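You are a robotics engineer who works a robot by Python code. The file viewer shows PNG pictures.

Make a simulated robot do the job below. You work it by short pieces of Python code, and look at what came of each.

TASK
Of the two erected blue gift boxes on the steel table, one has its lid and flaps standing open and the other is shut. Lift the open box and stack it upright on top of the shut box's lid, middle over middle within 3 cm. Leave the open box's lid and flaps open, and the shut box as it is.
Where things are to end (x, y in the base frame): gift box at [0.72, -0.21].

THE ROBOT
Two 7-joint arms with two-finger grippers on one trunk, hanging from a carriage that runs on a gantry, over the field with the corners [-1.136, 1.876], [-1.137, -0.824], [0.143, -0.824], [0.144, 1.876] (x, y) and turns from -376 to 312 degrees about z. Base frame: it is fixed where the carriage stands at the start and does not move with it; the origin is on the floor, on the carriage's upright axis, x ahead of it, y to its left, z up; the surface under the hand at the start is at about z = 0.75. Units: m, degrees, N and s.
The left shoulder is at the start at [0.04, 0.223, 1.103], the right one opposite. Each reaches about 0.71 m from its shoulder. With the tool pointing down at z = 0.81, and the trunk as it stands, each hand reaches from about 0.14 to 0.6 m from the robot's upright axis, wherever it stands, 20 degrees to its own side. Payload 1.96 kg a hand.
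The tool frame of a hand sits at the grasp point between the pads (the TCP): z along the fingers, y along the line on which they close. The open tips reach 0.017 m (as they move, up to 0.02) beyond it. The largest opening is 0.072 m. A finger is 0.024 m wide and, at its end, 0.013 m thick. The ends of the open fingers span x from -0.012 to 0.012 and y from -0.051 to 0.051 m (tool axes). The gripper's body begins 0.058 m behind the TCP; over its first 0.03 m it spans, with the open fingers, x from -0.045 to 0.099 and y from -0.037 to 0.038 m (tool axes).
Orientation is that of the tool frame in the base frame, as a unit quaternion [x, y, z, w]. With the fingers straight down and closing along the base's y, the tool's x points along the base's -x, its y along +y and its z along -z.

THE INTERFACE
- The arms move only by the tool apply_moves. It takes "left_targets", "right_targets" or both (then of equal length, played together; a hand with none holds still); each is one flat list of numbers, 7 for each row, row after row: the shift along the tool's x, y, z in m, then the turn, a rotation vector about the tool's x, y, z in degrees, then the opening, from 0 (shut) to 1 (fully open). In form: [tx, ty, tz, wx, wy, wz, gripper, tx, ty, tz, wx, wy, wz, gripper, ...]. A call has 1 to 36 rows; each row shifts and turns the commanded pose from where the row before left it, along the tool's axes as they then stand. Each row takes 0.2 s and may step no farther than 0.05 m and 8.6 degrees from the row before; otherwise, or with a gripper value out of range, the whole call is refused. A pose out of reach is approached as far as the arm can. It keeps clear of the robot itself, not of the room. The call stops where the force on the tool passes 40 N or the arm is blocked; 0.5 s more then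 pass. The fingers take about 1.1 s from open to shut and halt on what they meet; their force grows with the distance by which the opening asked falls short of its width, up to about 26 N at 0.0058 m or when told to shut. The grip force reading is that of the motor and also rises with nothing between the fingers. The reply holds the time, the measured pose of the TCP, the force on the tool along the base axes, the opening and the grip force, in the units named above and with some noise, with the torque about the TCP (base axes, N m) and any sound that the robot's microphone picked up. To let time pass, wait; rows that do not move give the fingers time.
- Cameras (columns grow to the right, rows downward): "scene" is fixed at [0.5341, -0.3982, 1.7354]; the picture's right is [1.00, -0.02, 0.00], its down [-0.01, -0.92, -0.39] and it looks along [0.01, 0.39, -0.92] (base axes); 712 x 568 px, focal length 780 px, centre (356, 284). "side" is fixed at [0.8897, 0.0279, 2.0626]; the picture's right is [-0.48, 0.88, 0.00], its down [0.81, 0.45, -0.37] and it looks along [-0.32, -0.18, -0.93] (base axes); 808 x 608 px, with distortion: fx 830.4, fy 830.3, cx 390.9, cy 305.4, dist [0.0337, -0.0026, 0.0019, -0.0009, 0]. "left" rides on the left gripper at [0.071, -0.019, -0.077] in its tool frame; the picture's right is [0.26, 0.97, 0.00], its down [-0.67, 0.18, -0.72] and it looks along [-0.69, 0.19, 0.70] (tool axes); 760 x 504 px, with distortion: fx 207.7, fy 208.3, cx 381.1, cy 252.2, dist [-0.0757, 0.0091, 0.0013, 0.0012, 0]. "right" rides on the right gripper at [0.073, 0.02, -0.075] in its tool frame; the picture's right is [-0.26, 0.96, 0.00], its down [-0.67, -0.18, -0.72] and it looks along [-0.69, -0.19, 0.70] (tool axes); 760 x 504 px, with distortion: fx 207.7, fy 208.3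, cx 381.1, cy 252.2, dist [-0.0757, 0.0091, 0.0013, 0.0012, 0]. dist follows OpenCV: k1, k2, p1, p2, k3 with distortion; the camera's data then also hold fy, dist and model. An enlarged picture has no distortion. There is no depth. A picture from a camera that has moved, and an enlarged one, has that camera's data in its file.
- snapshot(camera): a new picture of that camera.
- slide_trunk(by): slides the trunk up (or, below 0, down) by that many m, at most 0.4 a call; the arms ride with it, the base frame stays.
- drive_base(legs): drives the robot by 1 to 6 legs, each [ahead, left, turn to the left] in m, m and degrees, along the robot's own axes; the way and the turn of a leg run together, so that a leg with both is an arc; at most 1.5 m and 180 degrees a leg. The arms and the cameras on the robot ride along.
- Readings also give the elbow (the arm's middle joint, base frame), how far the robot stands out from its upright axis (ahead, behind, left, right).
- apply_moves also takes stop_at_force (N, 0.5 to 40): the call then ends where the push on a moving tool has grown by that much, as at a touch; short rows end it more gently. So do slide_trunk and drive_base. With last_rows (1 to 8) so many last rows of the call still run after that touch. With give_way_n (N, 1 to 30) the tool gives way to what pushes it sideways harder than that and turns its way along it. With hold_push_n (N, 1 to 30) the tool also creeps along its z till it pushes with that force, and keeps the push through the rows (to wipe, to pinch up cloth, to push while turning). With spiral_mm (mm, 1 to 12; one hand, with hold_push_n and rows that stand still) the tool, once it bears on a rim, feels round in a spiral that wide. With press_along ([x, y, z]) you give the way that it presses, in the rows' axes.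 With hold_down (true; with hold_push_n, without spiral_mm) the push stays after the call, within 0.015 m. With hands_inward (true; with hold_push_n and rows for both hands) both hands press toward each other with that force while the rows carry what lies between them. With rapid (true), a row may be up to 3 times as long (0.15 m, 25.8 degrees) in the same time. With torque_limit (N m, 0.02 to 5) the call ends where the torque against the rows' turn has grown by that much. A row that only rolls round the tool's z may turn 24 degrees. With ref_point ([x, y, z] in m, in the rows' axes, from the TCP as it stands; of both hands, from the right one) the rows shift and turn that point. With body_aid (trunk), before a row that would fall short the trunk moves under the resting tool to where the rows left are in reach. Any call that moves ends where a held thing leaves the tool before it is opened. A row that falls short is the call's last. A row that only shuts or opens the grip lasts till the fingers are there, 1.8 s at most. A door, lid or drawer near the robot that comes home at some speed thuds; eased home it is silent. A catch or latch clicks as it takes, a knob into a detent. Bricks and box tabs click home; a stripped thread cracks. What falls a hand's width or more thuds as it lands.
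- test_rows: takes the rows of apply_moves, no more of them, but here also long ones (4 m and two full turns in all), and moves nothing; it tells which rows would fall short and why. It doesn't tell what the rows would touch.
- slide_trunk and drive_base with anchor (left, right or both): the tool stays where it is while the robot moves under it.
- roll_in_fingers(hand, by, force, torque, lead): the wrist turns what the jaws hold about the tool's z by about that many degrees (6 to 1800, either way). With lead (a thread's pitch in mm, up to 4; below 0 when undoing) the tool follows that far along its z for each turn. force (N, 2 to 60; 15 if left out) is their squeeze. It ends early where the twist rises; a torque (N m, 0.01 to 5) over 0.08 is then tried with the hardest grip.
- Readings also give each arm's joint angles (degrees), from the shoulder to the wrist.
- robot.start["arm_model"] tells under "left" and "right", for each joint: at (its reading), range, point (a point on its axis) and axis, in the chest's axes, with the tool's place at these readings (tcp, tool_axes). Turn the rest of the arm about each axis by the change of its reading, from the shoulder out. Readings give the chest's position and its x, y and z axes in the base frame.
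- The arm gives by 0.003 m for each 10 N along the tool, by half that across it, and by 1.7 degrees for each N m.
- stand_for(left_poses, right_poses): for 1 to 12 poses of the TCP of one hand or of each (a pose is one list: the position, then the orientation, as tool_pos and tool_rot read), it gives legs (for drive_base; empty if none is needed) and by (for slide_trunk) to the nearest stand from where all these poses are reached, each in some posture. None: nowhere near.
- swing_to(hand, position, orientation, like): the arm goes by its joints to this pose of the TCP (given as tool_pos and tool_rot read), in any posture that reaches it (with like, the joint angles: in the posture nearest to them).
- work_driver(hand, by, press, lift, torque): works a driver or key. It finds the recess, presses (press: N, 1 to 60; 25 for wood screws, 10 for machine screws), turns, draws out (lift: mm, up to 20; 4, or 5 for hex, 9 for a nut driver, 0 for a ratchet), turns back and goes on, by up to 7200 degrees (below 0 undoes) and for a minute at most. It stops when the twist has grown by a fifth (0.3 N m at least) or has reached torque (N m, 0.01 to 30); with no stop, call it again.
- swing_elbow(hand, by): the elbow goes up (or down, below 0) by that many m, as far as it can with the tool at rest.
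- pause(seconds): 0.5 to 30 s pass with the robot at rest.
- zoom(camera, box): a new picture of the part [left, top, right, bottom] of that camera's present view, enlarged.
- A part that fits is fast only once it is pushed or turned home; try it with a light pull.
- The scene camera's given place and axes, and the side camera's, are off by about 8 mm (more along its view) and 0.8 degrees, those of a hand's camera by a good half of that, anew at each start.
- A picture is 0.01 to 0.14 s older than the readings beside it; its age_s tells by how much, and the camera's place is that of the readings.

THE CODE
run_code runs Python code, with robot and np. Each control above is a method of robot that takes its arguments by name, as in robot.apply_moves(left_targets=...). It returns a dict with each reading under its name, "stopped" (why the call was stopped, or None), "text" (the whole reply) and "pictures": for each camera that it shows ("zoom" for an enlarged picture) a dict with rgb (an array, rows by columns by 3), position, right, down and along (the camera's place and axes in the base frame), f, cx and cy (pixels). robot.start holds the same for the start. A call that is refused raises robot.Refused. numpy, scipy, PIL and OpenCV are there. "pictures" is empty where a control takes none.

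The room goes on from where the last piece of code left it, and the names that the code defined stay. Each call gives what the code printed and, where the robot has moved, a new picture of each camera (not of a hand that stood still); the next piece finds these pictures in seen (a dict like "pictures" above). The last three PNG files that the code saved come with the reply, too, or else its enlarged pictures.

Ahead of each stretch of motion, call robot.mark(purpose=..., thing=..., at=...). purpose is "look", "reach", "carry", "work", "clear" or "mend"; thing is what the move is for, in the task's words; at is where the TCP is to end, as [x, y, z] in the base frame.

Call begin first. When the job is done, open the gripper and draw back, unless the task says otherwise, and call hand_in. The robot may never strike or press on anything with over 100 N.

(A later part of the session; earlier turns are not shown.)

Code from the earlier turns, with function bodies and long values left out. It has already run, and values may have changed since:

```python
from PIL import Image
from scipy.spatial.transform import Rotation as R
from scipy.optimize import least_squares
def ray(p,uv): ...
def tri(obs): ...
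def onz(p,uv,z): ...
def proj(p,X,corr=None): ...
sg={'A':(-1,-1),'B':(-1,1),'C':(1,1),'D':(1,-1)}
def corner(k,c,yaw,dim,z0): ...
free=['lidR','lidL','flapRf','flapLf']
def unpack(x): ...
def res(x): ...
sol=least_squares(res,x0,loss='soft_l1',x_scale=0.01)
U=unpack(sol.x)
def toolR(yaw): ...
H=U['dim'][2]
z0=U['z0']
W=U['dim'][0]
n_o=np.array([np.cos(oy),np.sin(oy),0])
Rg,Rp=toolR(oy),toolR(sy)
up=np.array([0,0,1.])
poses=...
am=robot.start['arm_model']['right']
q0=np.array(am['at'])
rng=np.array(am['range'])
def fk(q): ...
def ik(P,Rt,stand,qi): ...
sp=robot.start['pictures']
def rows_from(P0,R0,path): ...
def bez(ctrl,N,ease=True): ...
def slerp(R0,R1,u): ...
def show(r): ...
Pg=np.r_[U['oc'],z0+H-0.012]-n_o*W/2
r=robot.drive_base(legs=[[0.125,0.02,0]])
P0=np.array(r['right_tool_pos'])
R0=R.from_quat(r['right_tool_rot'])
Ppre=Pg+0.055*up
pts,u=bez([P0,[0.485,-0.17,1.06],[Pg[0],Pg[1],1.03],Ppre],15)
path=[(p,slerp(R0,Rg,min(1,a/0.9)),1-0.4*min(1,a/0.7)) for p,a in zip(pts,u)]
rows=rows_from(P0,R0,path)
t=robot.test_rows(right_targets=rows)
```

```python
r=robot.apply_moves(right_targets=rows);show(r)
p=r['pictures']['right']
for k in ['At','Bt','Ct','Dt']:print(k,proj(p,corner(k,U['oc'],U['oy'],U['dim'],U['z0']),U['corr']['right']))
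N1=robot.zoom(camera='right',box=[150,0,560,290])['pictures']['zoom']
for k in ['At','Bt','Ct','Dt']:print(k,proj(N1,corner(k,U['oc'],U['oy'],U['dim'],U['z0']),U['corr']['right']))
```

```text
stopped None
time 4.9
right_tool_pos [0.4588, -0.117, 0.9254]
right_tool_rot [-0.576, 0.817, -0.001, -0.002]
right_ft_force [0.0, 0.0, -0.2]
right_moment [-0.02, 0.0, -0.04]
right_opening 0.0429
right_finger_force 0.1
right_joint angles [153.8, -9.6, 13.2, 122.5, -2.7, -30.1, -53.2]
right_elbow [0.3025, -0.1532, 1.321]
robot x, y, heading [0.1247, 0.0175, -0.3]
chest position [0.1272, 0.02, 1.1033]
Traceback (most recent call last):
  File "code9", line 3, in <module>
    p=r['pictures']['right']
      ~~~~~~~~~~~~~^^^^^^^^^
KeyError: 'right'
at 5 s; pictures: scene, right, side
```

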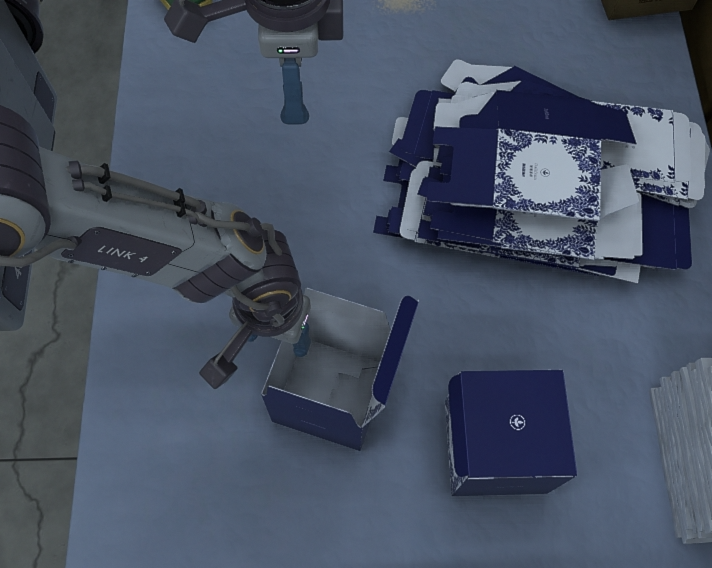

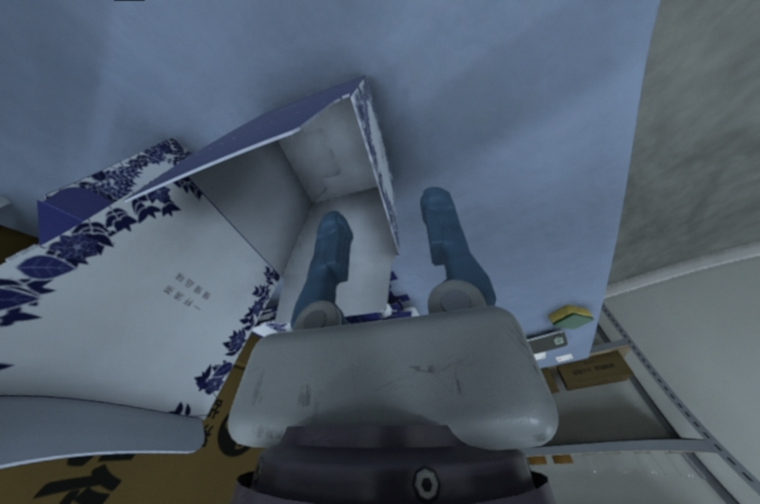

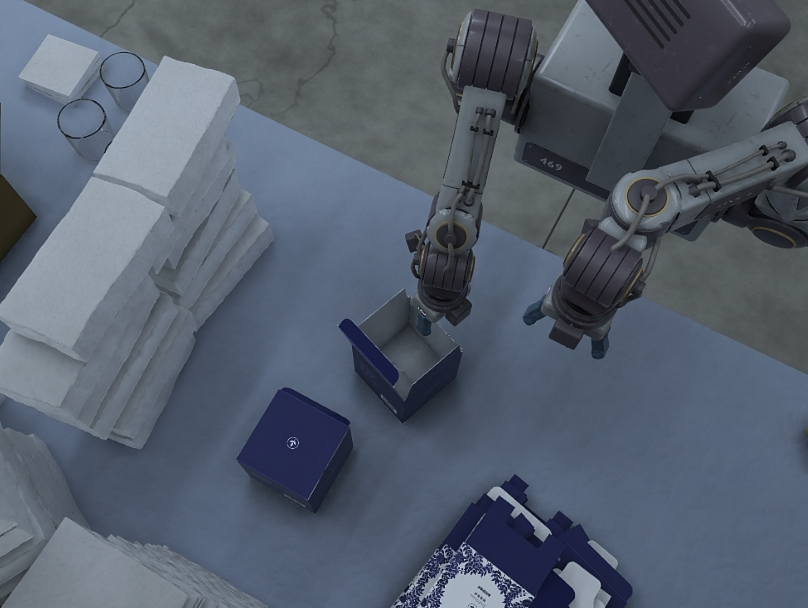

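```python
pre=seen['right']
N1=robot.zoom(camera='right',box=[160,60,480,290])['pictures']['zoom']
for k in ['At','Bt','Ct','Dt','Ab','Bb']:print(k,proj(N1,corner(k,U['oc'],U['oy'],U['dim'],U['z0']),U['corr']['right']))
for k in free:print(k,proj(N1,U['free'][k],U['corr']['right']))
print({a:b for a,b in N1.items() if a!='rgb'})
Image.fromarray(N1['rgb']).resize((1520,1010),Image.LANCZOS).save('n1.png')
```

```text
At [461.358  120.4172]
Bt [558.4058 433.5723]
Ct [332.7094 475.8727]
Dt [101.798  248.9484]
Ab [491.478  73.99 ]
Bb [546.2864 293.4838]
lidR [-845.8439  732.6264]
lidL [151.9749 773.2455]
flapRf [357.4987 191.795 ]
flapLf [532.6473 535.6087]
{'position': array([ 0.4145, -0.1795,  1.0013]), 'right': array([-0.8209,  0.571 , -0.0013]), 'down': array([0.4002, 0.577 , 0.7119]), 'along': array([ 0.4073,  0.5838, -0.7023]), 'f': 394.1, 'cx': 523.8, 'cy': 426.6, 'age_s': 0.025}
at 5 s; pictures: n1.png
```

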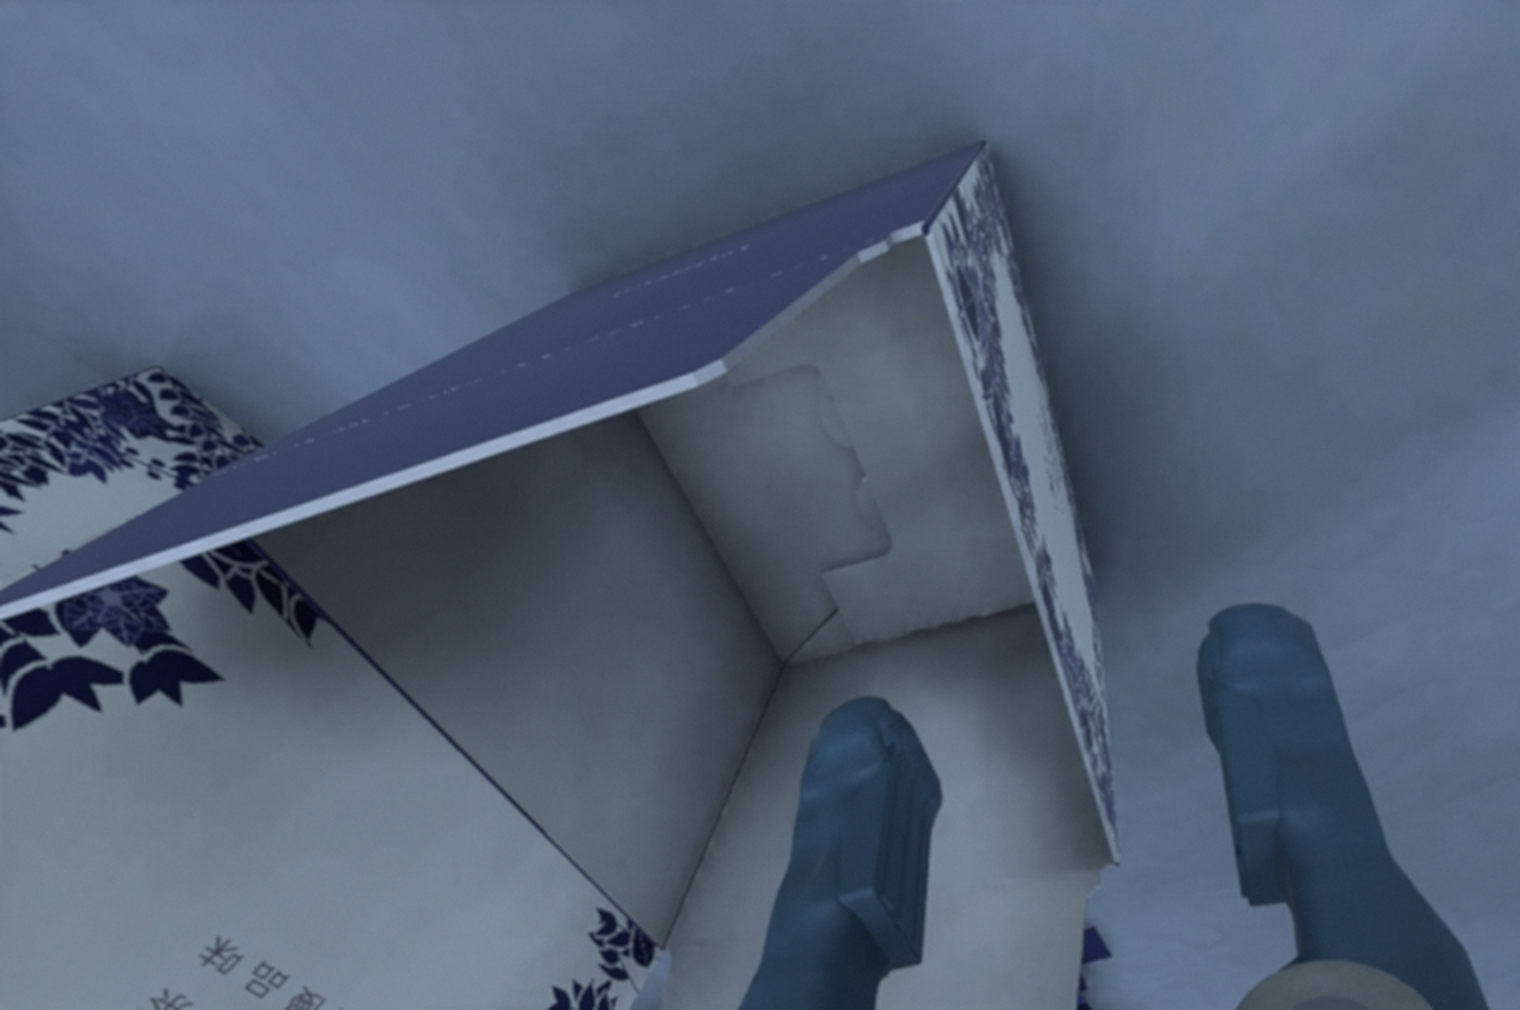

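```python
E={'At':(927,228),'Bt':(1118,864),'Ct':(664,948),'Ab':(986,141),'flapRf':(712,372)}
def res2(x):
    u=unpack(x);r=list(res(x))
    for k,uv in E.items():
        X=u['free'][k] if k in free else corner(k,u['oc'],u['oy'],u['dim'],u['z0'])
        r+=list((proj(N1,X,u['corr']['right'])-np.array(uv)/2)/(5 if k in free else 2.5))
    return np.array(r)
sol2=least_squares(res2,sol.x,loss='soft_l1',x_scale=0.01);U=unpack(sol2.x)
print(U,np.degrees(U['oy']),np.degrees(U['sy']));print(np.round(res2(sol2.x)[-10:],1))
print(np.sqrt(np.diag(np.linalg.inv(sol2.jac.T@sol2.jac)))[:10])
oy,sy=U['oy'],U['sy'];H=U['dim'][2];z0=U['z0'];W=U['dim'][0]
n_o=np.array([np.cos(oy),np.sin(oy),0]);n_s=np.array([np.cos(sy),np.sin(sy),0])
Pg2=np.r_[U['oc'],z0+H-0.012]-n_o*(W/2-0.0005)
print(Pg,Pg2)
Pn=np.array(r['right_tool_pos']);Rn=R.from_quat(r['right_tool_rot'])
for yy in (-0.0215,0.0215):
    for zz in (-0.018,0.018):
        X=Pn+Rn.apply([0.008,yy,zz]);print(yy,zz,2*proj(N1,X,U['corr']['right']),2*proj(N1,X))
```

```text
{'oc': array([ 0.5142, -0.1371]), 'oy': np.float64(-0.3425454531744357), 'sc': array([ 0.7209, -0.2108]), 'sy': np.float64(0.003949490432549165), 'dim': array([0.1181, 0.1182, 0.1341]), 'z0': np.float64(0.7478212506509887), 'corr': {'scene': array([-0.0039,  0.004 , -0.0001,  0.0021,  0.0121,  0.0022]), 'side': array([ 0.0067, -0.0012, -0.0011,  0.0043,  0.004 , -0.0025]), 'right': array([-0.001 ,  0.0058, -0.0003, -0.0021, -0.0007,  0.0029]), 'left': array([ 0.    , -0.0013,  0.0049,  0.0027,  0.0048,  0.0008])}, 'free': {'lidR': array([ 0.5696, -0.2191,  0.9993]), 'lidL': array([ 0.608 , -0.1094,  0.9964]), 'flapRf': array([ 0.4509, -0.1776,  0.9308]), 'flapLf': array([ 0.4906, -0.066 ,  0.9313])}} -19.626408758291333 0.22628913301236508
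[-0.3  0.1  0.1 -0.   0.2  0.1 -0.1  0.1  0.2 -0.3]
[0.0016 0.0013 0.005  0.0026 0.0019 0.0055 0.0008 0.0008 0.0017 0.0051]
[ 0.4589 -0.1163  0.8697] [ 0.459  -0.1174  0.8699]
-0.0215 -0.018 [860.2407 897.2424] [850.596  946.9739]
-0.0215 0.018 [899.5103 717.4531] [892.4708 756.5557]
0.0215 -0.018 [1222.6386  828.4848] [1213.6977  883.5923]
0.0215 0.018 [1182.8613  651.0883] [1176.1901  693.681 ]
at 5 s; pictures: none, as the robot has not moved
```

```python
Pg=Pg2+0.0013*n_o-0.002*up
robot.mark(purpose='reach',thing='open gift box',at=[float(a) for a in Pg])
pts,u=bez([Ppre,Pg],6)
path=[(p,Rg,0.6-0.3*a) for p,a in zip(pts,u)]+[(Pg,Rg,0.0),(Pg,Rg,0.0)]
r=robot.apply_moves(right_targets=rows_from(Ppre,Rg,path));show(r)
```

```text
stopped None
time 7.6
right_tool_pos [0.46, -0.1183, 0.8679]
right_tool_rot [-0.577, 0.817, 0.001, -0.003]
right_ft_force [0.0, -0.5, -0.7]
right_moment [0.0, 0.0, -0.01]
right_opening 0.0009
right_finger_force 21.1
right_joint angles [141.9, -10.2, 12.7, 120.6, -0.1, -20.5, -54.3]
right_elbow [0.3439, -0.1509, 1.2894]
robot x, y, heading [0.1247, 0.0175, -0.3]
chest position [0.1272, 0.02, 1.1033]
at 8 s; pictures: scene, right, side
```

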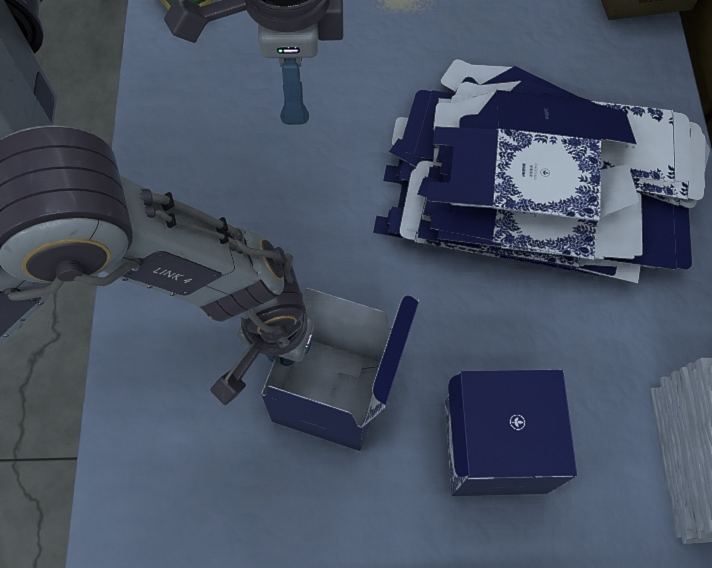

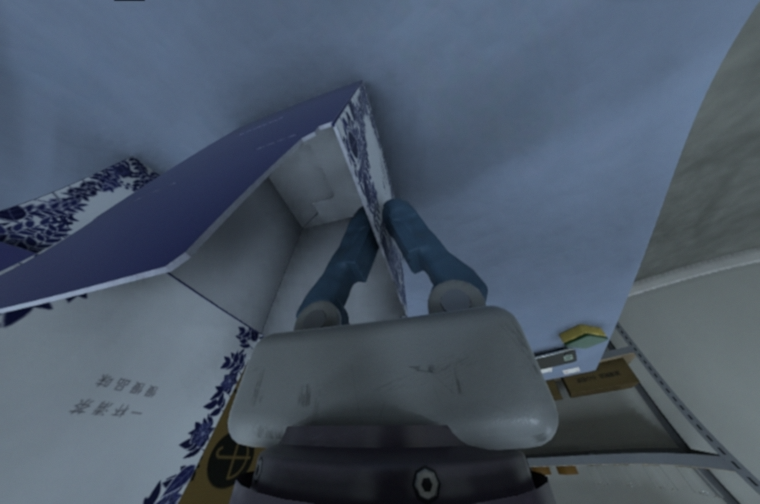

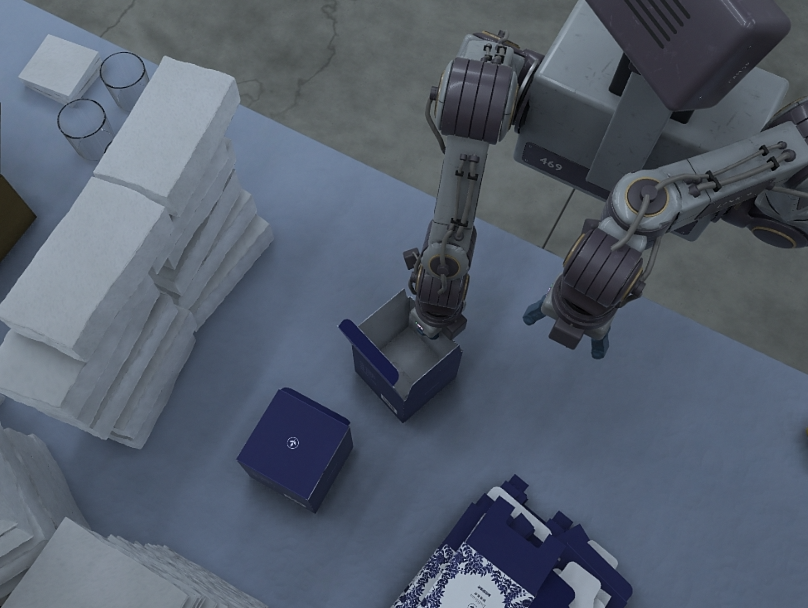

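```python
grip_pic=seen['right']
a=robot.zoom(camera='scene',box=[240,270,440,470])['pictures']['zoom']
b=robot.zoom(camera='side',box=[320,275,480,435])['pictures']['zoom']
Rp=toolR(sy)
Pp=np.r_[U['sc'],Pg[2]+H+0.001]-n_s*(W/2-0.0005)
Pabove=Pp+0.025*up
ctrl=[Pg,Pg+0.13*up,Pg+0.2*up+[0.0,0,0],Pg+0.19*up+[0.06,-0.03,0],Pp+0.05*up+[-0.02,0.01,0],Pabove]
pts,u=bez(ctrl,20)
path=[(p,slerp(Rg,Rp,np.clip((a_-0.2)/0.7,0,1)),0.0) for p,a_ in zip(pts,u)]
for p,Rr,g in path:
    cs=[p+Rr.apply([sx*0.059,-0.118,0.12]) for sx in(1,-1)]
    print(p,cs[0],cs[1])
rows=rows_from(Pg,Rg,path);print(robot.test_rows(right_targets=rows)['text'])
```

```text
[ 0.4602 -0.1178  0.8706] [ 0.5516 -0.213   0.7506] [ 0.5912 -0.1019  0.7506]
[ 0.4602 -0.1179  0.8782] [ 0.5516 -0.213   0.7582] [ 0.5912 -0.1019  0.7582]
[ 0.4603 -0.1179  0.8903] [ 0.5516 -0.213   0.7703] [ 0.5912 -0.1019  0.7703]
[ 0.4604 -0.1179  0.9062] [ 0.5518 -0.2131  0.7862] [ 0.5913 -0.1019  0.7862]
[ 0.4608 -0.1181  0.9255] [ 0.5521 -0.2133  0.8055] [ 0.5917 -0.1021  0.8055]
[ 0.4618 -0.1186  0.9474] [ 0.5539 -0.2131  0.8274] [ 0.5926 -0.1016  0.8274]
[ 0.4643 -0.1198  0.9715] [ 0.5594 -0.2112  0.8515] [ 0.5945 -0.0986  0.8515]
[ 0.4698 -0.1225  0.9966] [ 0.5681 -0.2105  0.8766] [ 0.5992 -0.0967  0.8766]
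[ 0.4812 -0.1279  1.0203] [ 0.5826 -0.2123  0.9003] [ 0.6096 -0.0975  0.9003]
[ 0.5002 -0.1368  1.0378] [ 0.6047 -0.2175  0.9178] [ 0.6274 -0.1017  0.9178]
[ 0.5237 -0.1477  1.0469] [ 0.631  -0.2244  0.9269] [ 0.6495 -0.1079  0.9269]
[ 0.548  -0.1589  1.0504] [ 0.658  -0.2317  0.9304] [ 0.6722 -0.1145  0.9304]
[ 0.5715 -0.1697  1.0506] [ 0.684  -0.2386  0.9306] [ 0.6941 -0.121   0.9306]
[ 0.5935 -0.1796  1.049 ] [ 0.7082 -0.2449  0.929 ] [ 0.7145 -0.127   0.929 ]
[ 0.6134 -0.1886  1.0462] [ 0.7299 -0.2504  0.9262] [ 0.7328 -0.1325  0.9262]
[ 0.6306 -0.1964  1.0426] [ 0.7487 -0.2552  0.9226] [ 0.7485 -0.1372  0.9226]
[ 0.6446 -0.2028  1.0384] [ 0.7628 -0.2613  0.9184] [ 0.7624 -0.1433  0.9184]
[ 0.6548 -0.2075  1.0339] [ 0.773  -0.266   0.9139] [ 0.7725 -0.148   0.9139]
[ 0.6606 -0.2102  1.0298] [ 0.7788 -0.2688  0.9098] [ 0.7784 -0.1508  0.9098]
[ 0.6623 -0.2111  1.028 ] [ 0.7806 -0.2696  0.908 ] [ 0.7801 -0.1516  0.908 ]
every row is in reach
at 8 s; pictures: scene, side, 021_zoom.png, 022_zoom.png
```

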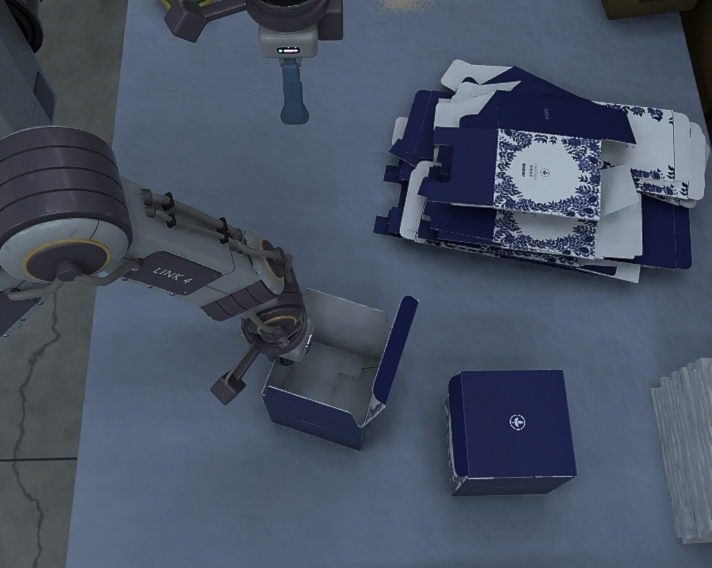

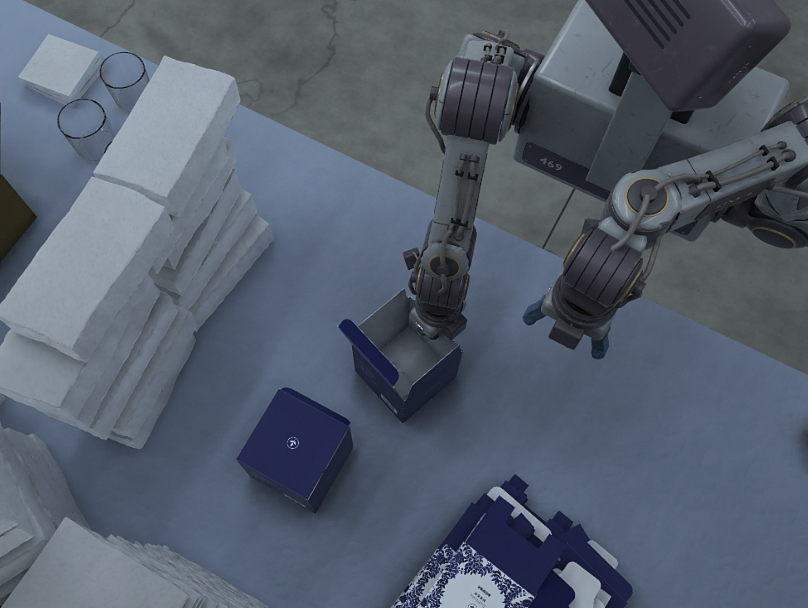

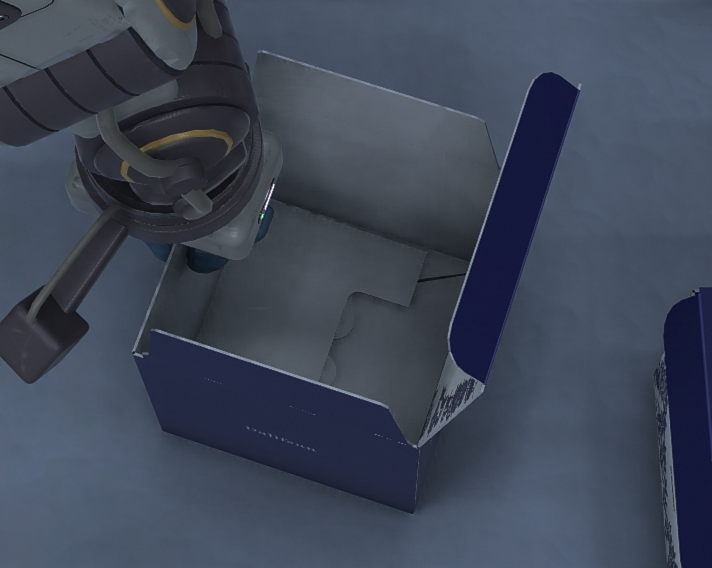

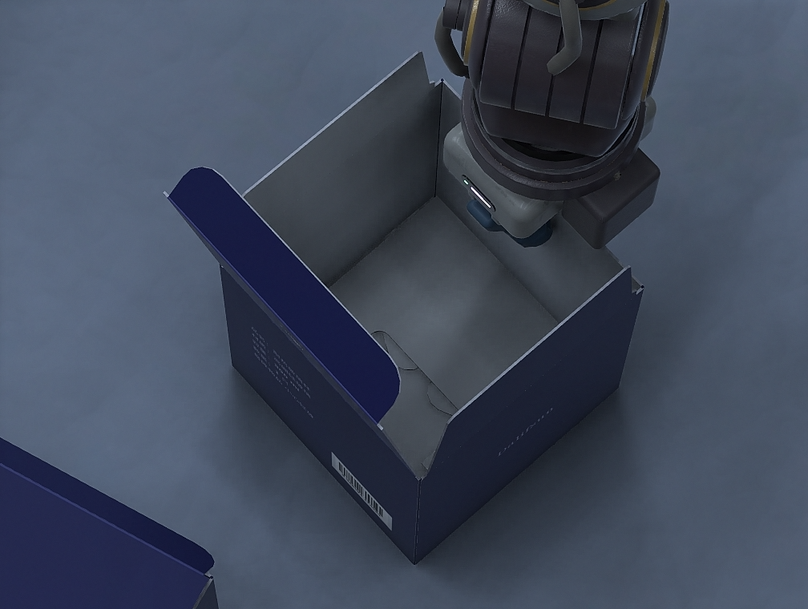

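```python
robot.mark(purpose='carry',thing='open gift box',at=[float(a) for a in Pp])
Pm=np.array([0.495,-0.134,1.034]);Rm=slerp(Rg,Rp,0.3)
pts,u=bez([Pg,Pg+0.1*up,Pg+0.145*up,Pm],10)
path=[(p,slerp(Rg,Rm,np.clip((a_-0.2)/0.8,0,1)),0.0) for p,a_ in zip(pts,u)]
r=robot.apply_moves(right_targets=rows_from(Pg,Rg,path));show(r)
```

```text
stopped None
time 10.0
right_tool_pos [0.4951, -0.1367, 1.0347]
right_tool_rot [-0.617, 0.787, 0.001, 0.001]
right_ft_force [0.4, 0.9, -0.9]
right_moment [-0.04, 0.01, -0.01]
right_opening 0.001
right_finger_force 21.3
right_joint angles [164.3, -4.2, 10.1, 110.0, -2.5, -53.9, -63.5]
right_elbow [0.2662, -0.1841, 1.3454]
robot x, y, heading [0.1247, 0.0175, -0.3]
chest position [0.1272, 0.02, 1.1033]
at 10 s; pictures: scene, right, side
```

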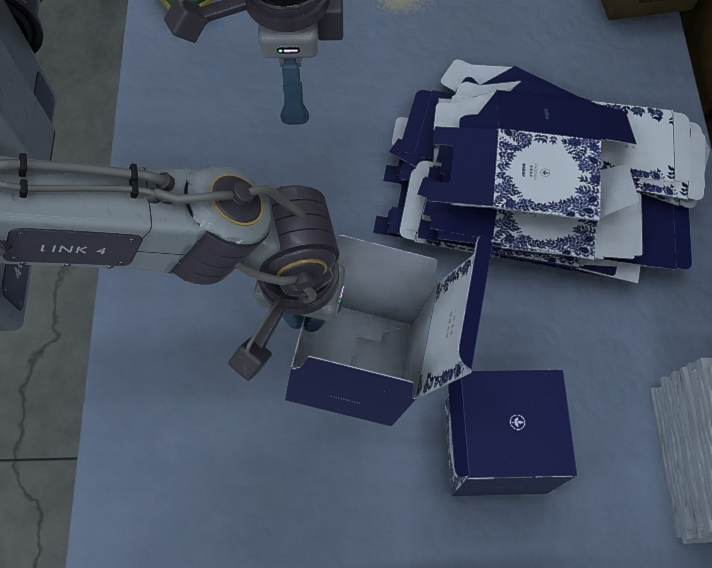

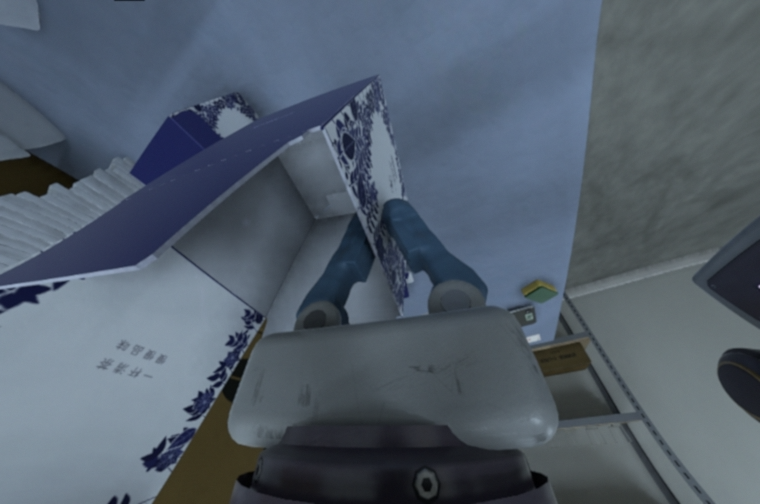

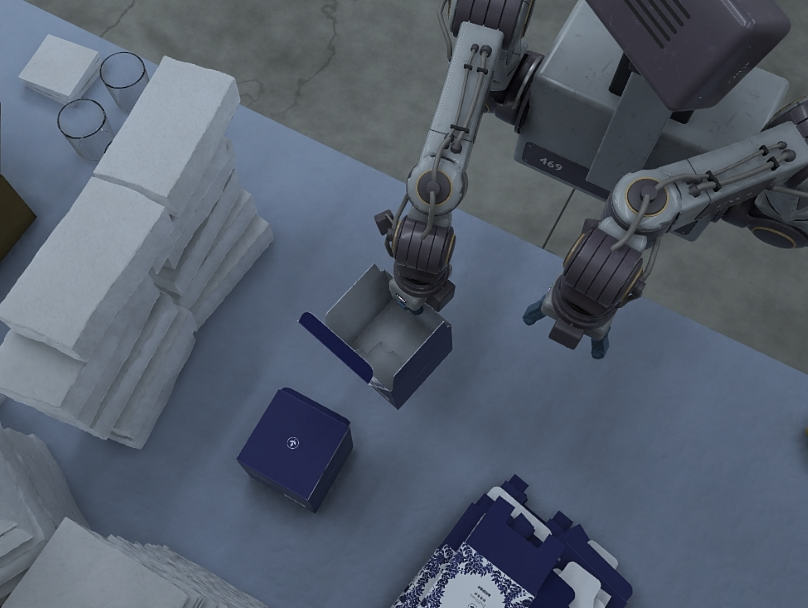

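```python
lift_pic=seen['right']
L={}
L['scene']=robot.zoom(camera='scene',box=[270,220,510,440])['pictures']['zoom']
L['side']=robot.zoom(camera='side',box=[285,250,465,420])['pictures']['zoom']
L['right']=robot.zoom(camera='right',box=[110,55,450,335])['pictures']['zoom']
```

```text
at 10 s; pictures: 027_zoom.png, 028_zoom.png, 029_zoom.png
```

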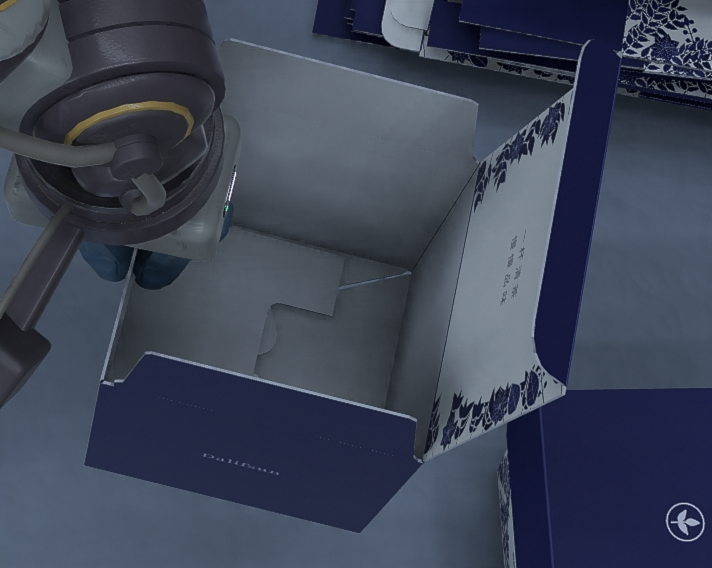

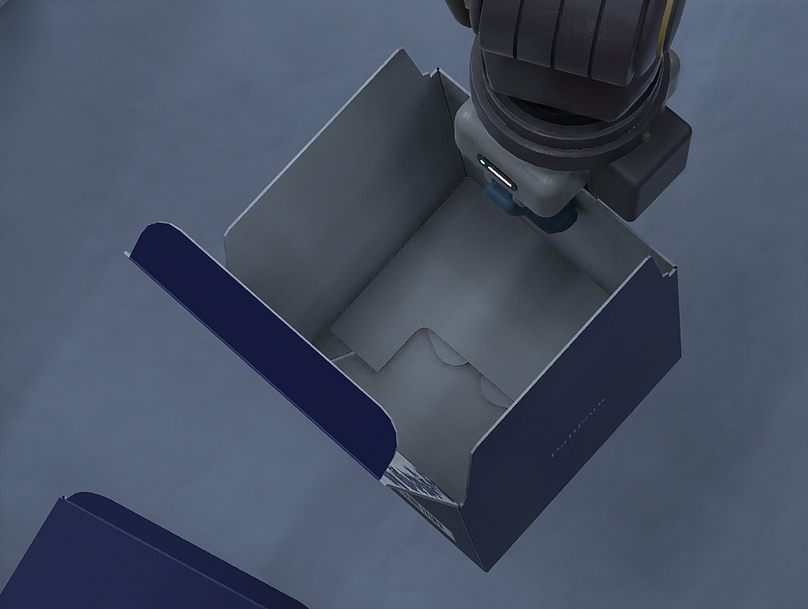

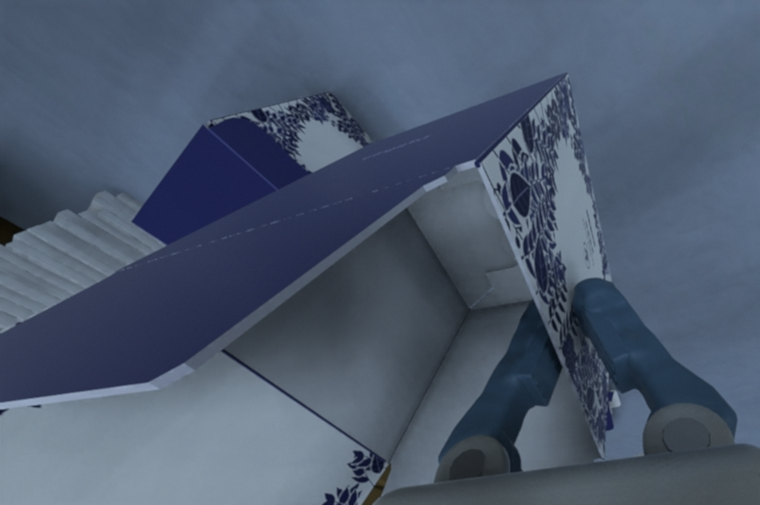

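```python
def loc(k):
    s=sg[k[0]];return np.array([s[0]*U['dim'][0]/2,s[1]*U['dim'][1]/2,H if k[1]=='t' else 0])
def fitbox(pics,obs,c0,R0):
    def f(x):
        Rb=R0*R.from_rotvec(x[3:]);rr=[]
        for c,v in obs.items():
            for k,uv in v.items(): rr+=list(proj(pics[c],x[:3]+Rb.apply(loc(k)),U['corr'][c])-uv)
        return np.array(rr)
    s=least_squares(f,np.r_[c0,0,0,0],loss='soft_l1',f_scale=2,x_scale=0.01)
    return s.x[:3],R0*R.from_rotvec(s.x[3:]),np.round(s.fun,1)
obs={'scene':dict(At=(101,381),Dt=(422,461),Ab=(85,464),Db=(360,532),Ct=(479,162)),
'side':dict(At=(438,68),Bt=(678,267),Ct=(459,507),Bb=(681,356),Cb=(487,572)),
'right':dict(At=(478,162),Ab=(568,72),Bt=(604,459),Ct=(387,463))}
cb,Rb,e=fitbox(L,obs,[0.55,-0.15,0.91],R.from_euler('z',-0.24))
print(cb,Rb.as_euler('ZYX',degrees=True),e)
Pn=np.array(r['right_tool_pos']);Rn=R.from_quat(r['right_tool_rot'])
print('TCP in box',Rb.inv().apply(Pn-cb))
for k in ['Ab','Bb','Cb','Db']:print(k,cb+Rb.apply(loc(k)))
for k in ['At','Dt','Ab']:print(k,proj(L['right'],corner(k,U['sc'],U['sy'],U['dim'],z0),U['corr']['right']))
```

```text
[ 0.5385 -0.1445  0.9075] [-13.6526   7.0289   0.3882] [ 1.5 -0.8  2.8 -0.2  0.7 -0.7  0.5 -0.4  3.8 -0.1 -0.2 -0.8 -2.  -0.3
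 -0.6 -0.5 -0.3 -0.7 -0.6 -1.2  1.8 -0.6  0.6  0.4  1.2  0.1  3.1 -0.7]
TCP in box [-0.0593 -0.0018  0.1209]
Ab [ 0.4676 -0.1881  0.9143]
Bb [ 0.4956 -0.0733  0.9151]
Cb [ 0.6095 -0.101   0.9007]
Db [ 0.5815 -0.2158  0.8999]
At [213.1251 121.4309]
Dt [135.4385 221.3221]
Ab [331.7638  92.0103]
at 10 s; pictures: none, as the robot has not moved
```

```python
tcp_b=Rb.inv().apply(Pn-cb);R_bt=Rb.inv()*Rn
Rbox=R.from_euler('z',sy);cT=np.r_[U['sc'],z0+H+0.001]
Pp=cT+Rbox.apply(tcp_b);Rp2=Rbox*R_bt
print(Pp,Rp2.as_matrix())
Pabove=Pp+0.014*up
robot.mark(purpose='carry',thing='open gift box',at=[float(a) for a in Pp])
pts,u=bez([Pm,Pm+[0.04,-0.02,0.018],Pp+[-0.01,0.004,0.055],Pabove],12)
path=[(p,slerp(Rm,Rp2,min(1,a_/0.85)),0.0) for p,a_ in zip(pts,u)]
for p,Rr,g in path:
    Rbb=Rr*R_bt.inv();cc=p-Rbb.apply(tcp_b);cs=np.array([cc+Rbb.apply(loc(k)) for k in['Ab','Bb','Cb','Db']]);print(round(cs[:,0].max(),3),round(cs[:,2].min(),3))
rows=rows_from(Pm,Rm,path);t=robot.test_rows(right_targets=rows)['text'];print(t)
if 'every row is in reach' in t:
    r=robot.apply_moves(right_targets=rows);show(r)
```

```text
[ 0.6616 -0.2129  1.0038] [[ 0.0016 -0.9925  0.1221]
 [-1.     -0.002  -0.0034]
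 [ 0.0037 -0.122  -0.9925]]
0.613 0.901
0.622 0.905
0.637 0.91
0.656 0.914
0.677 0.918
0.699 0.921
0.722 0.922
0.743 0.921
0.76 0.917
0.773 0.909
0.779 0.901
0.78 0.897
every row is in reach
stopped None
time 12.9
right_tool_pos [0.6604, -0.2142, 1.0192]
right_tool_rot [0.708, -0.704, 0.046, -0.042]
right_ft_force [-0.1, 0.1, -0.3]
right_moment [-0.02, 0.05, 0.03]
right_opening 0.001
right_finger_force 21.0
right_joint angles [133.3, -0.4, -4.6, 64.3, -8.1, -61.8, -85.6]
right_elbow [0.3774, -0.2041, 1.2619]
robot x, y, heading [0.1247, 0.0175, -0.3]
chest position [0.1271, 0.0201, 1.1033]
at 13 s; pictures: scene, right, side
```

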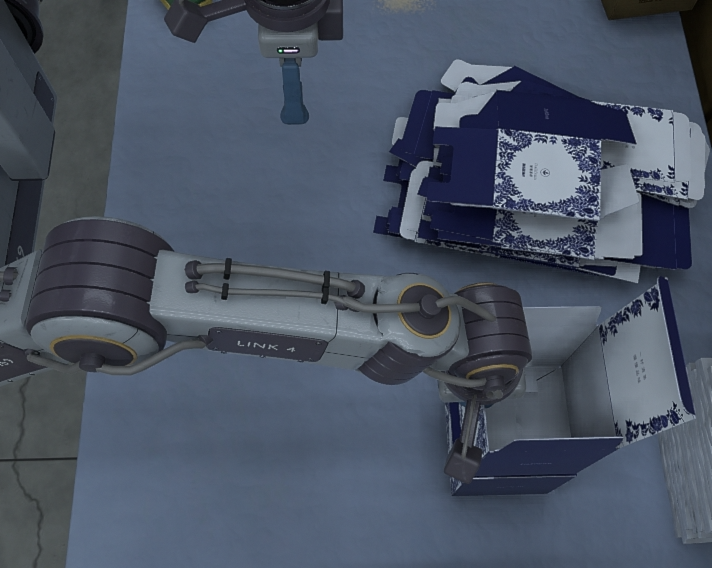

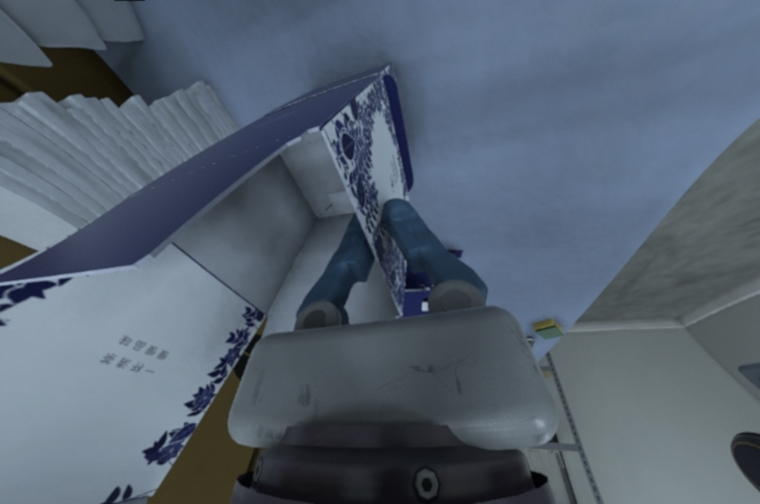

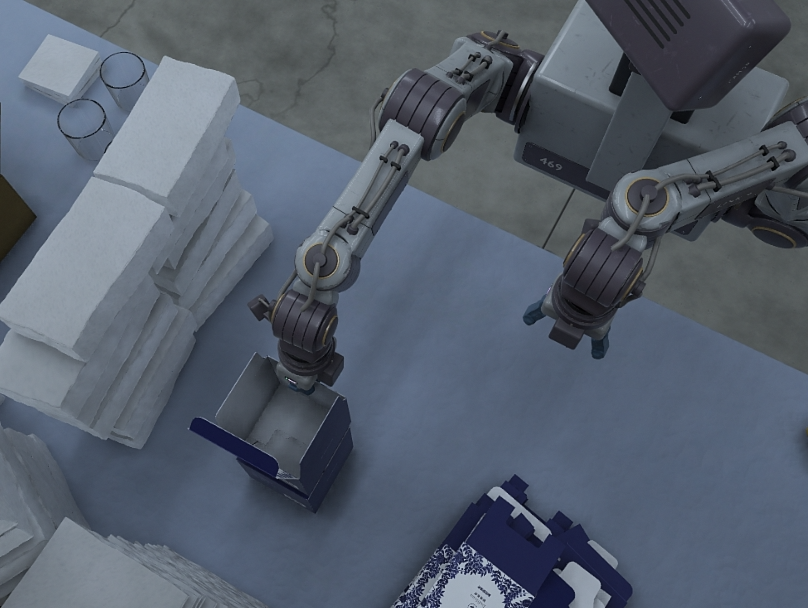

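```python
M={}
M['scene']=robot.zoom(camera='scene',box=[425,270,705,505])['pictures']['zoom']
M['side']=robot.zoom(camera='side',box=[180,340,380,525])['pictures']['zoom']
Pn=np.array(r['right_tool_pos']);Rn=R.from_quat(r['right_tool_rot'])
Rbb=Rn*R_bt.inv();cc=Pn-Rbb.apply(tcp_b);print(cc,Rbb.as_euler('ZYX',degrees=True))
for c in M:
    print(c,{k:np.round(proj(M[c],cc+Rbb.apply(loc(k)),U['corr'][c])).tolist() for k in['At','Bt','Ct','Dt','Ab','Bb','Cb','Db']})
    print(' shut',{k:np.round(proj(M[c],corner(k,U['sc'],sy,U['dim'],z0),U['corr'][c])).tolist() for k in['At','Bt','Ct','Dt','Ab','Bb','Cb','Db']})
```

```text
[ 0.7199 -0.2122  0.8984] [ 0.4383 -0.1209 -0.1343]
scene {'At': [177.0, 442.0], 'Bt': [148.0, 141.0], 'Ct': [445.0, 134.0], 'Dt': [494.0, 433.0], 'Ab': [126.0, 501.0], 'Bb': [103.0, 240.0], 'Cb': [358.0, 233.0], 'Db': [395.0, 493.0]}
 shut {'At': [122.0, 504.0], 'Bt': [101.0, 247.0], 'Ct': [352.0, 241.0], 'Dt': [386.0, 497.0], 'Ab': [84.0, 546.0], 'Bb': [68.0, 319.0], 'Cb': [288.0, 314.0], 'Db': [315.0, 540.0]}
side {'At': [356.0, 51.0], 'Bt': [616.0, 190.0], 'Ct': [460.0, 459.0], 'Dt': [193.0, 310.0], 'Ab': [396.0, 148.0], 'Bb': [630.0, 274.0], 'Cb': [491.0, 516.0], 'Db': [252.0, 382.0]}
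 shut {'At': [403.0, 162.0], 'Bt': [633.0, 287.0], 'Ct': [495.0, 527.0], 'Dt': [260.0, 393.0], 'Ab': [436.0, 238.0], 'Bb': [645.0, 353.0], 'Cb': [520.0, 571.0], 'Db': [307.0, 450.0]}
at 13 s; pictures: 033_zoom.png, 034_zoom.png
```

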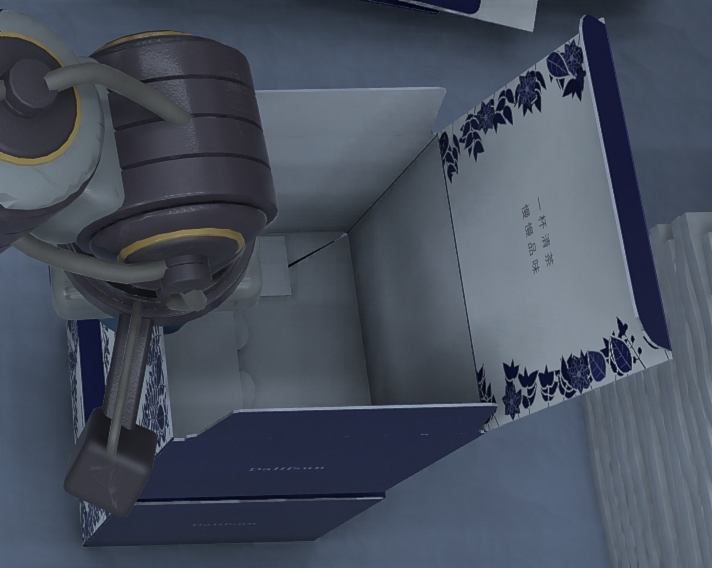

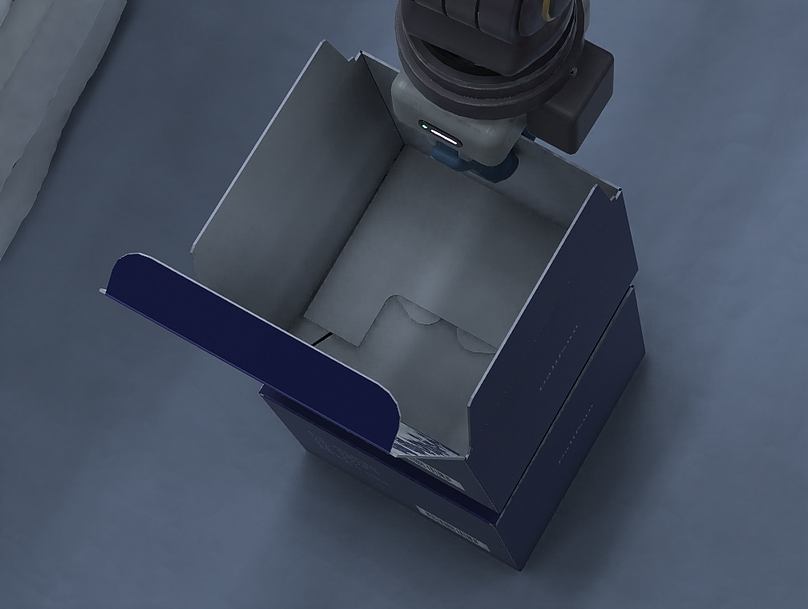

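```python
obs={'scene':dict(At=(171,440),Dt=(486,432),Db=(386,492),Ct=(439,133)),
'side':dict(At=(361,51),Bt=(621,189),Ct=(466,459),Bb=(638,270),Cb=(499,513))}
cb2,Rb2,e=fitbox(M,obs,cc,Rbb);print(cb2,Rb2.as_euler('ZYX',degrees=True),e,cT-cb2)
```

```text
[ 0.7168 -0.2105  0.896 ] [0.4151 0.5745 0.0882] [ 0.8 -0.3  0.1 -0.5 -0.8 -1.1 -0.5  0.7  0.5  0.1  0.   0.1 -0.6 -0.7
 -1.   0.2 -0.3 -0. ] [ 0.0041 -0.0003 -0.013 ]
at 13 s; pictures: none, as the robot has not moved
```

```python
Pend=Pabove+np.array([0.0038,-0.0003,-0.014])
robot.mark(purpose='carry',thing='open gift box',at=[float(a) for a in Pend])
steps=[(0.4,0.003),(0.8,0.0065),(1,0.009),(1,0.0105)]+[(1,0.0105+0.001*i) for i in range(1,9)]
path=[(Pabove+np.array([0.0038*a_,-0.0003*a_,-d]),Rp2,0.0) for a_,d in steps]
r=robot.apply_moves(right_targets=rows_from(Pabove,Rp2,path),stop_at_force=2.0);show(r);print(r['text'])
```

```text
stopped stopped in row 7 (right hand): the force on the tool changed by as much as was asked; the commanded pose now lies on the row's line, as far along as the tool got
time 14.8
right_tool_pos [0.6637, -0.2146, 1.0059]
right_tool_rot [0.708, -0.704, 0.046, -0.042]
right_ft_force [-0.7, 0.7, 0.0]
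right_moment [0.01, 0.07, 0.0]
right_opening 0.001
right_finger_force 20.9
right_joint angles [131.0, -0.4, -4.6, 62.8, -8.1, -61.1, -85.6]
right_elbow [0.3825, -0.2031, 1.2538]
robot x, y, heading [0.1247, 0.0175, -0.3]
chest position [0.1272, 0.02, 1.1033]
time: 14.8
left_tool_pos: [0.4924, 0.0552, 1.162]
left_tool_rot: [0.001, 1.0, 0.0, 0.0]
left_ft_force: [-0.3, 0.3, 0.6]
left_moment: [-0.02, 0.0, 0.01]
left_opening: 0.0721
left_finger_force: 0.0
left_joint angles: [163.0, -7.8, 37.7, 78.6, 32.9, -82.0, 5.6]
left_elbow: [0.2653, 0.1886, 1.341]
right_tool_pos: [0.6637, -0.2146, 1.0059]
right_tool_rot: [0.708, -0.704, 0.046, -0.042]
right_ft_force: [-0.7, 0.7, 0.0]
right_moment: [0.01, 0.07, 0.0]
right_opening: 0.001
right_finger_force: 20.9
right_joint angles: [131.0, -0.4, -4.6, 62.8, -8.1, -61.1, -85.6]
right_elbow: [0.3825, -0.2031, 1.2538]
right joints allow a turn about the tool's z of: [330.0, -150.0]
trunk travel left (down, up): [-0.427, 0.413]
robot x, y, heading: [0.1247, 0.0175, -0.3]
stands out: [0.569, 0.094, 0.28, 0.331]
chest position: [0.1272, 0.02, 1.1033]
chest axes: [[1.0, -0.0039, 0.0], [0.0039, 1.0, 0.0], [0.0, 0.0, 1.0]]
stopped in row 7 (right hand): the force on the tool changed by as much as was asked; the commanded pose now lies on the row's line, as far along as the tool got
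at 15 s; pictures: scene, right, side
```

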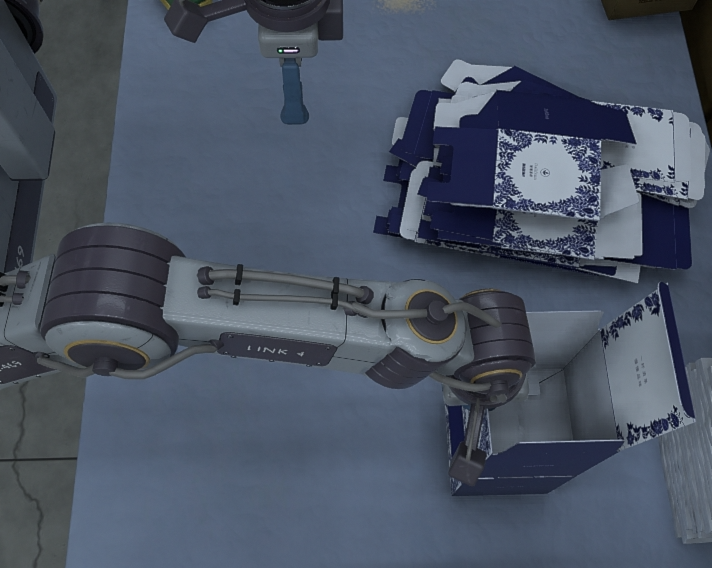

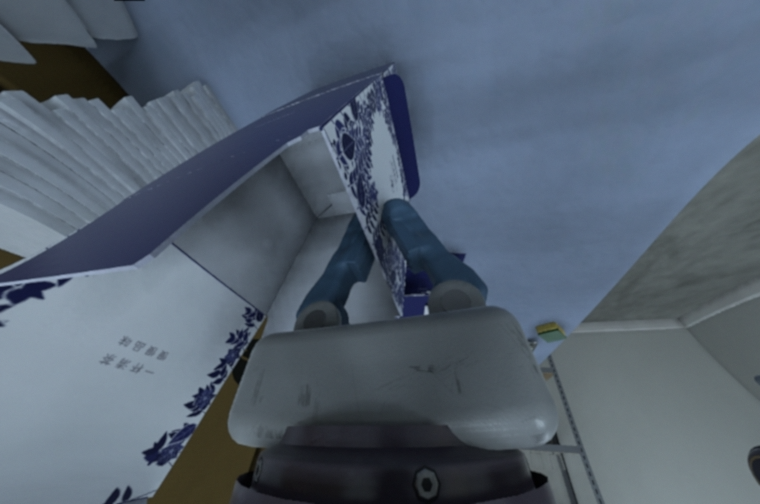

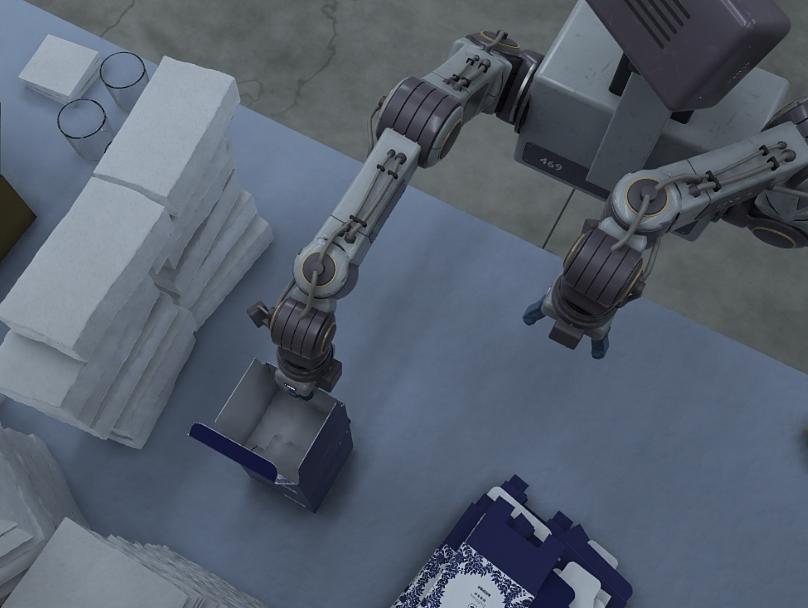

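```python
a=robot.zoom(camera='scene',box=[440,410,620,510])['pictures']['zoom']
b=robot.zoom(camera='side',box=[230,395,370,520])['pictures']['zoom']
Pc=Pabove+np.array([0.0038,-0.0003,-0.0133])
Pout=Pc+np.array([-0.11,-0.02,0.095])
pts,u=bez([Pc,Pc+0.06*up,Pc+[-0.005,0,0.095],Pout],11)
path_out=[(Pc,Rp2,0.45)]+[(p,slerp(Rp2,Rp,a_),0.45+0.55*np.clip((a_-0.3)/0.6,0,1)) for p,a_ in zip(pts,u)]
for p,Rr,g in path_out:print(p-Pc,round(g,2))
rows=rows_from(Pc,Rp2,path_out);print(robot.test_rows(right_targets=rows)['text'])
```

```text
[0. 0. 0.] 0.45
[-0.     -0.      0.0041] 0.45
[-0.0002 -0.      0.0153] 0.45
[-0.0013 -0.0001  0.032 ] 0.45
[-0.0055 -0.0008  0.0521] 0.45
[-0.0172 -0.0028  0.0717] 0.57
[-0.0367 -0.0063  0.0845] 0.7
[-0.0585 -0.0103  0.0909] 0.82
[-0.0786 -0.0141  0.0937] 0.92
[-0.095  -0.0171  0.0947] 1.0
[-0.106  -0.0192  0.095 ] 1.0
[-0.11  -0.02   0.095] 1.0
every row is in reach
at 15 s; pictures: scene, side, 037_zoom.png, 038_zoom.png
```

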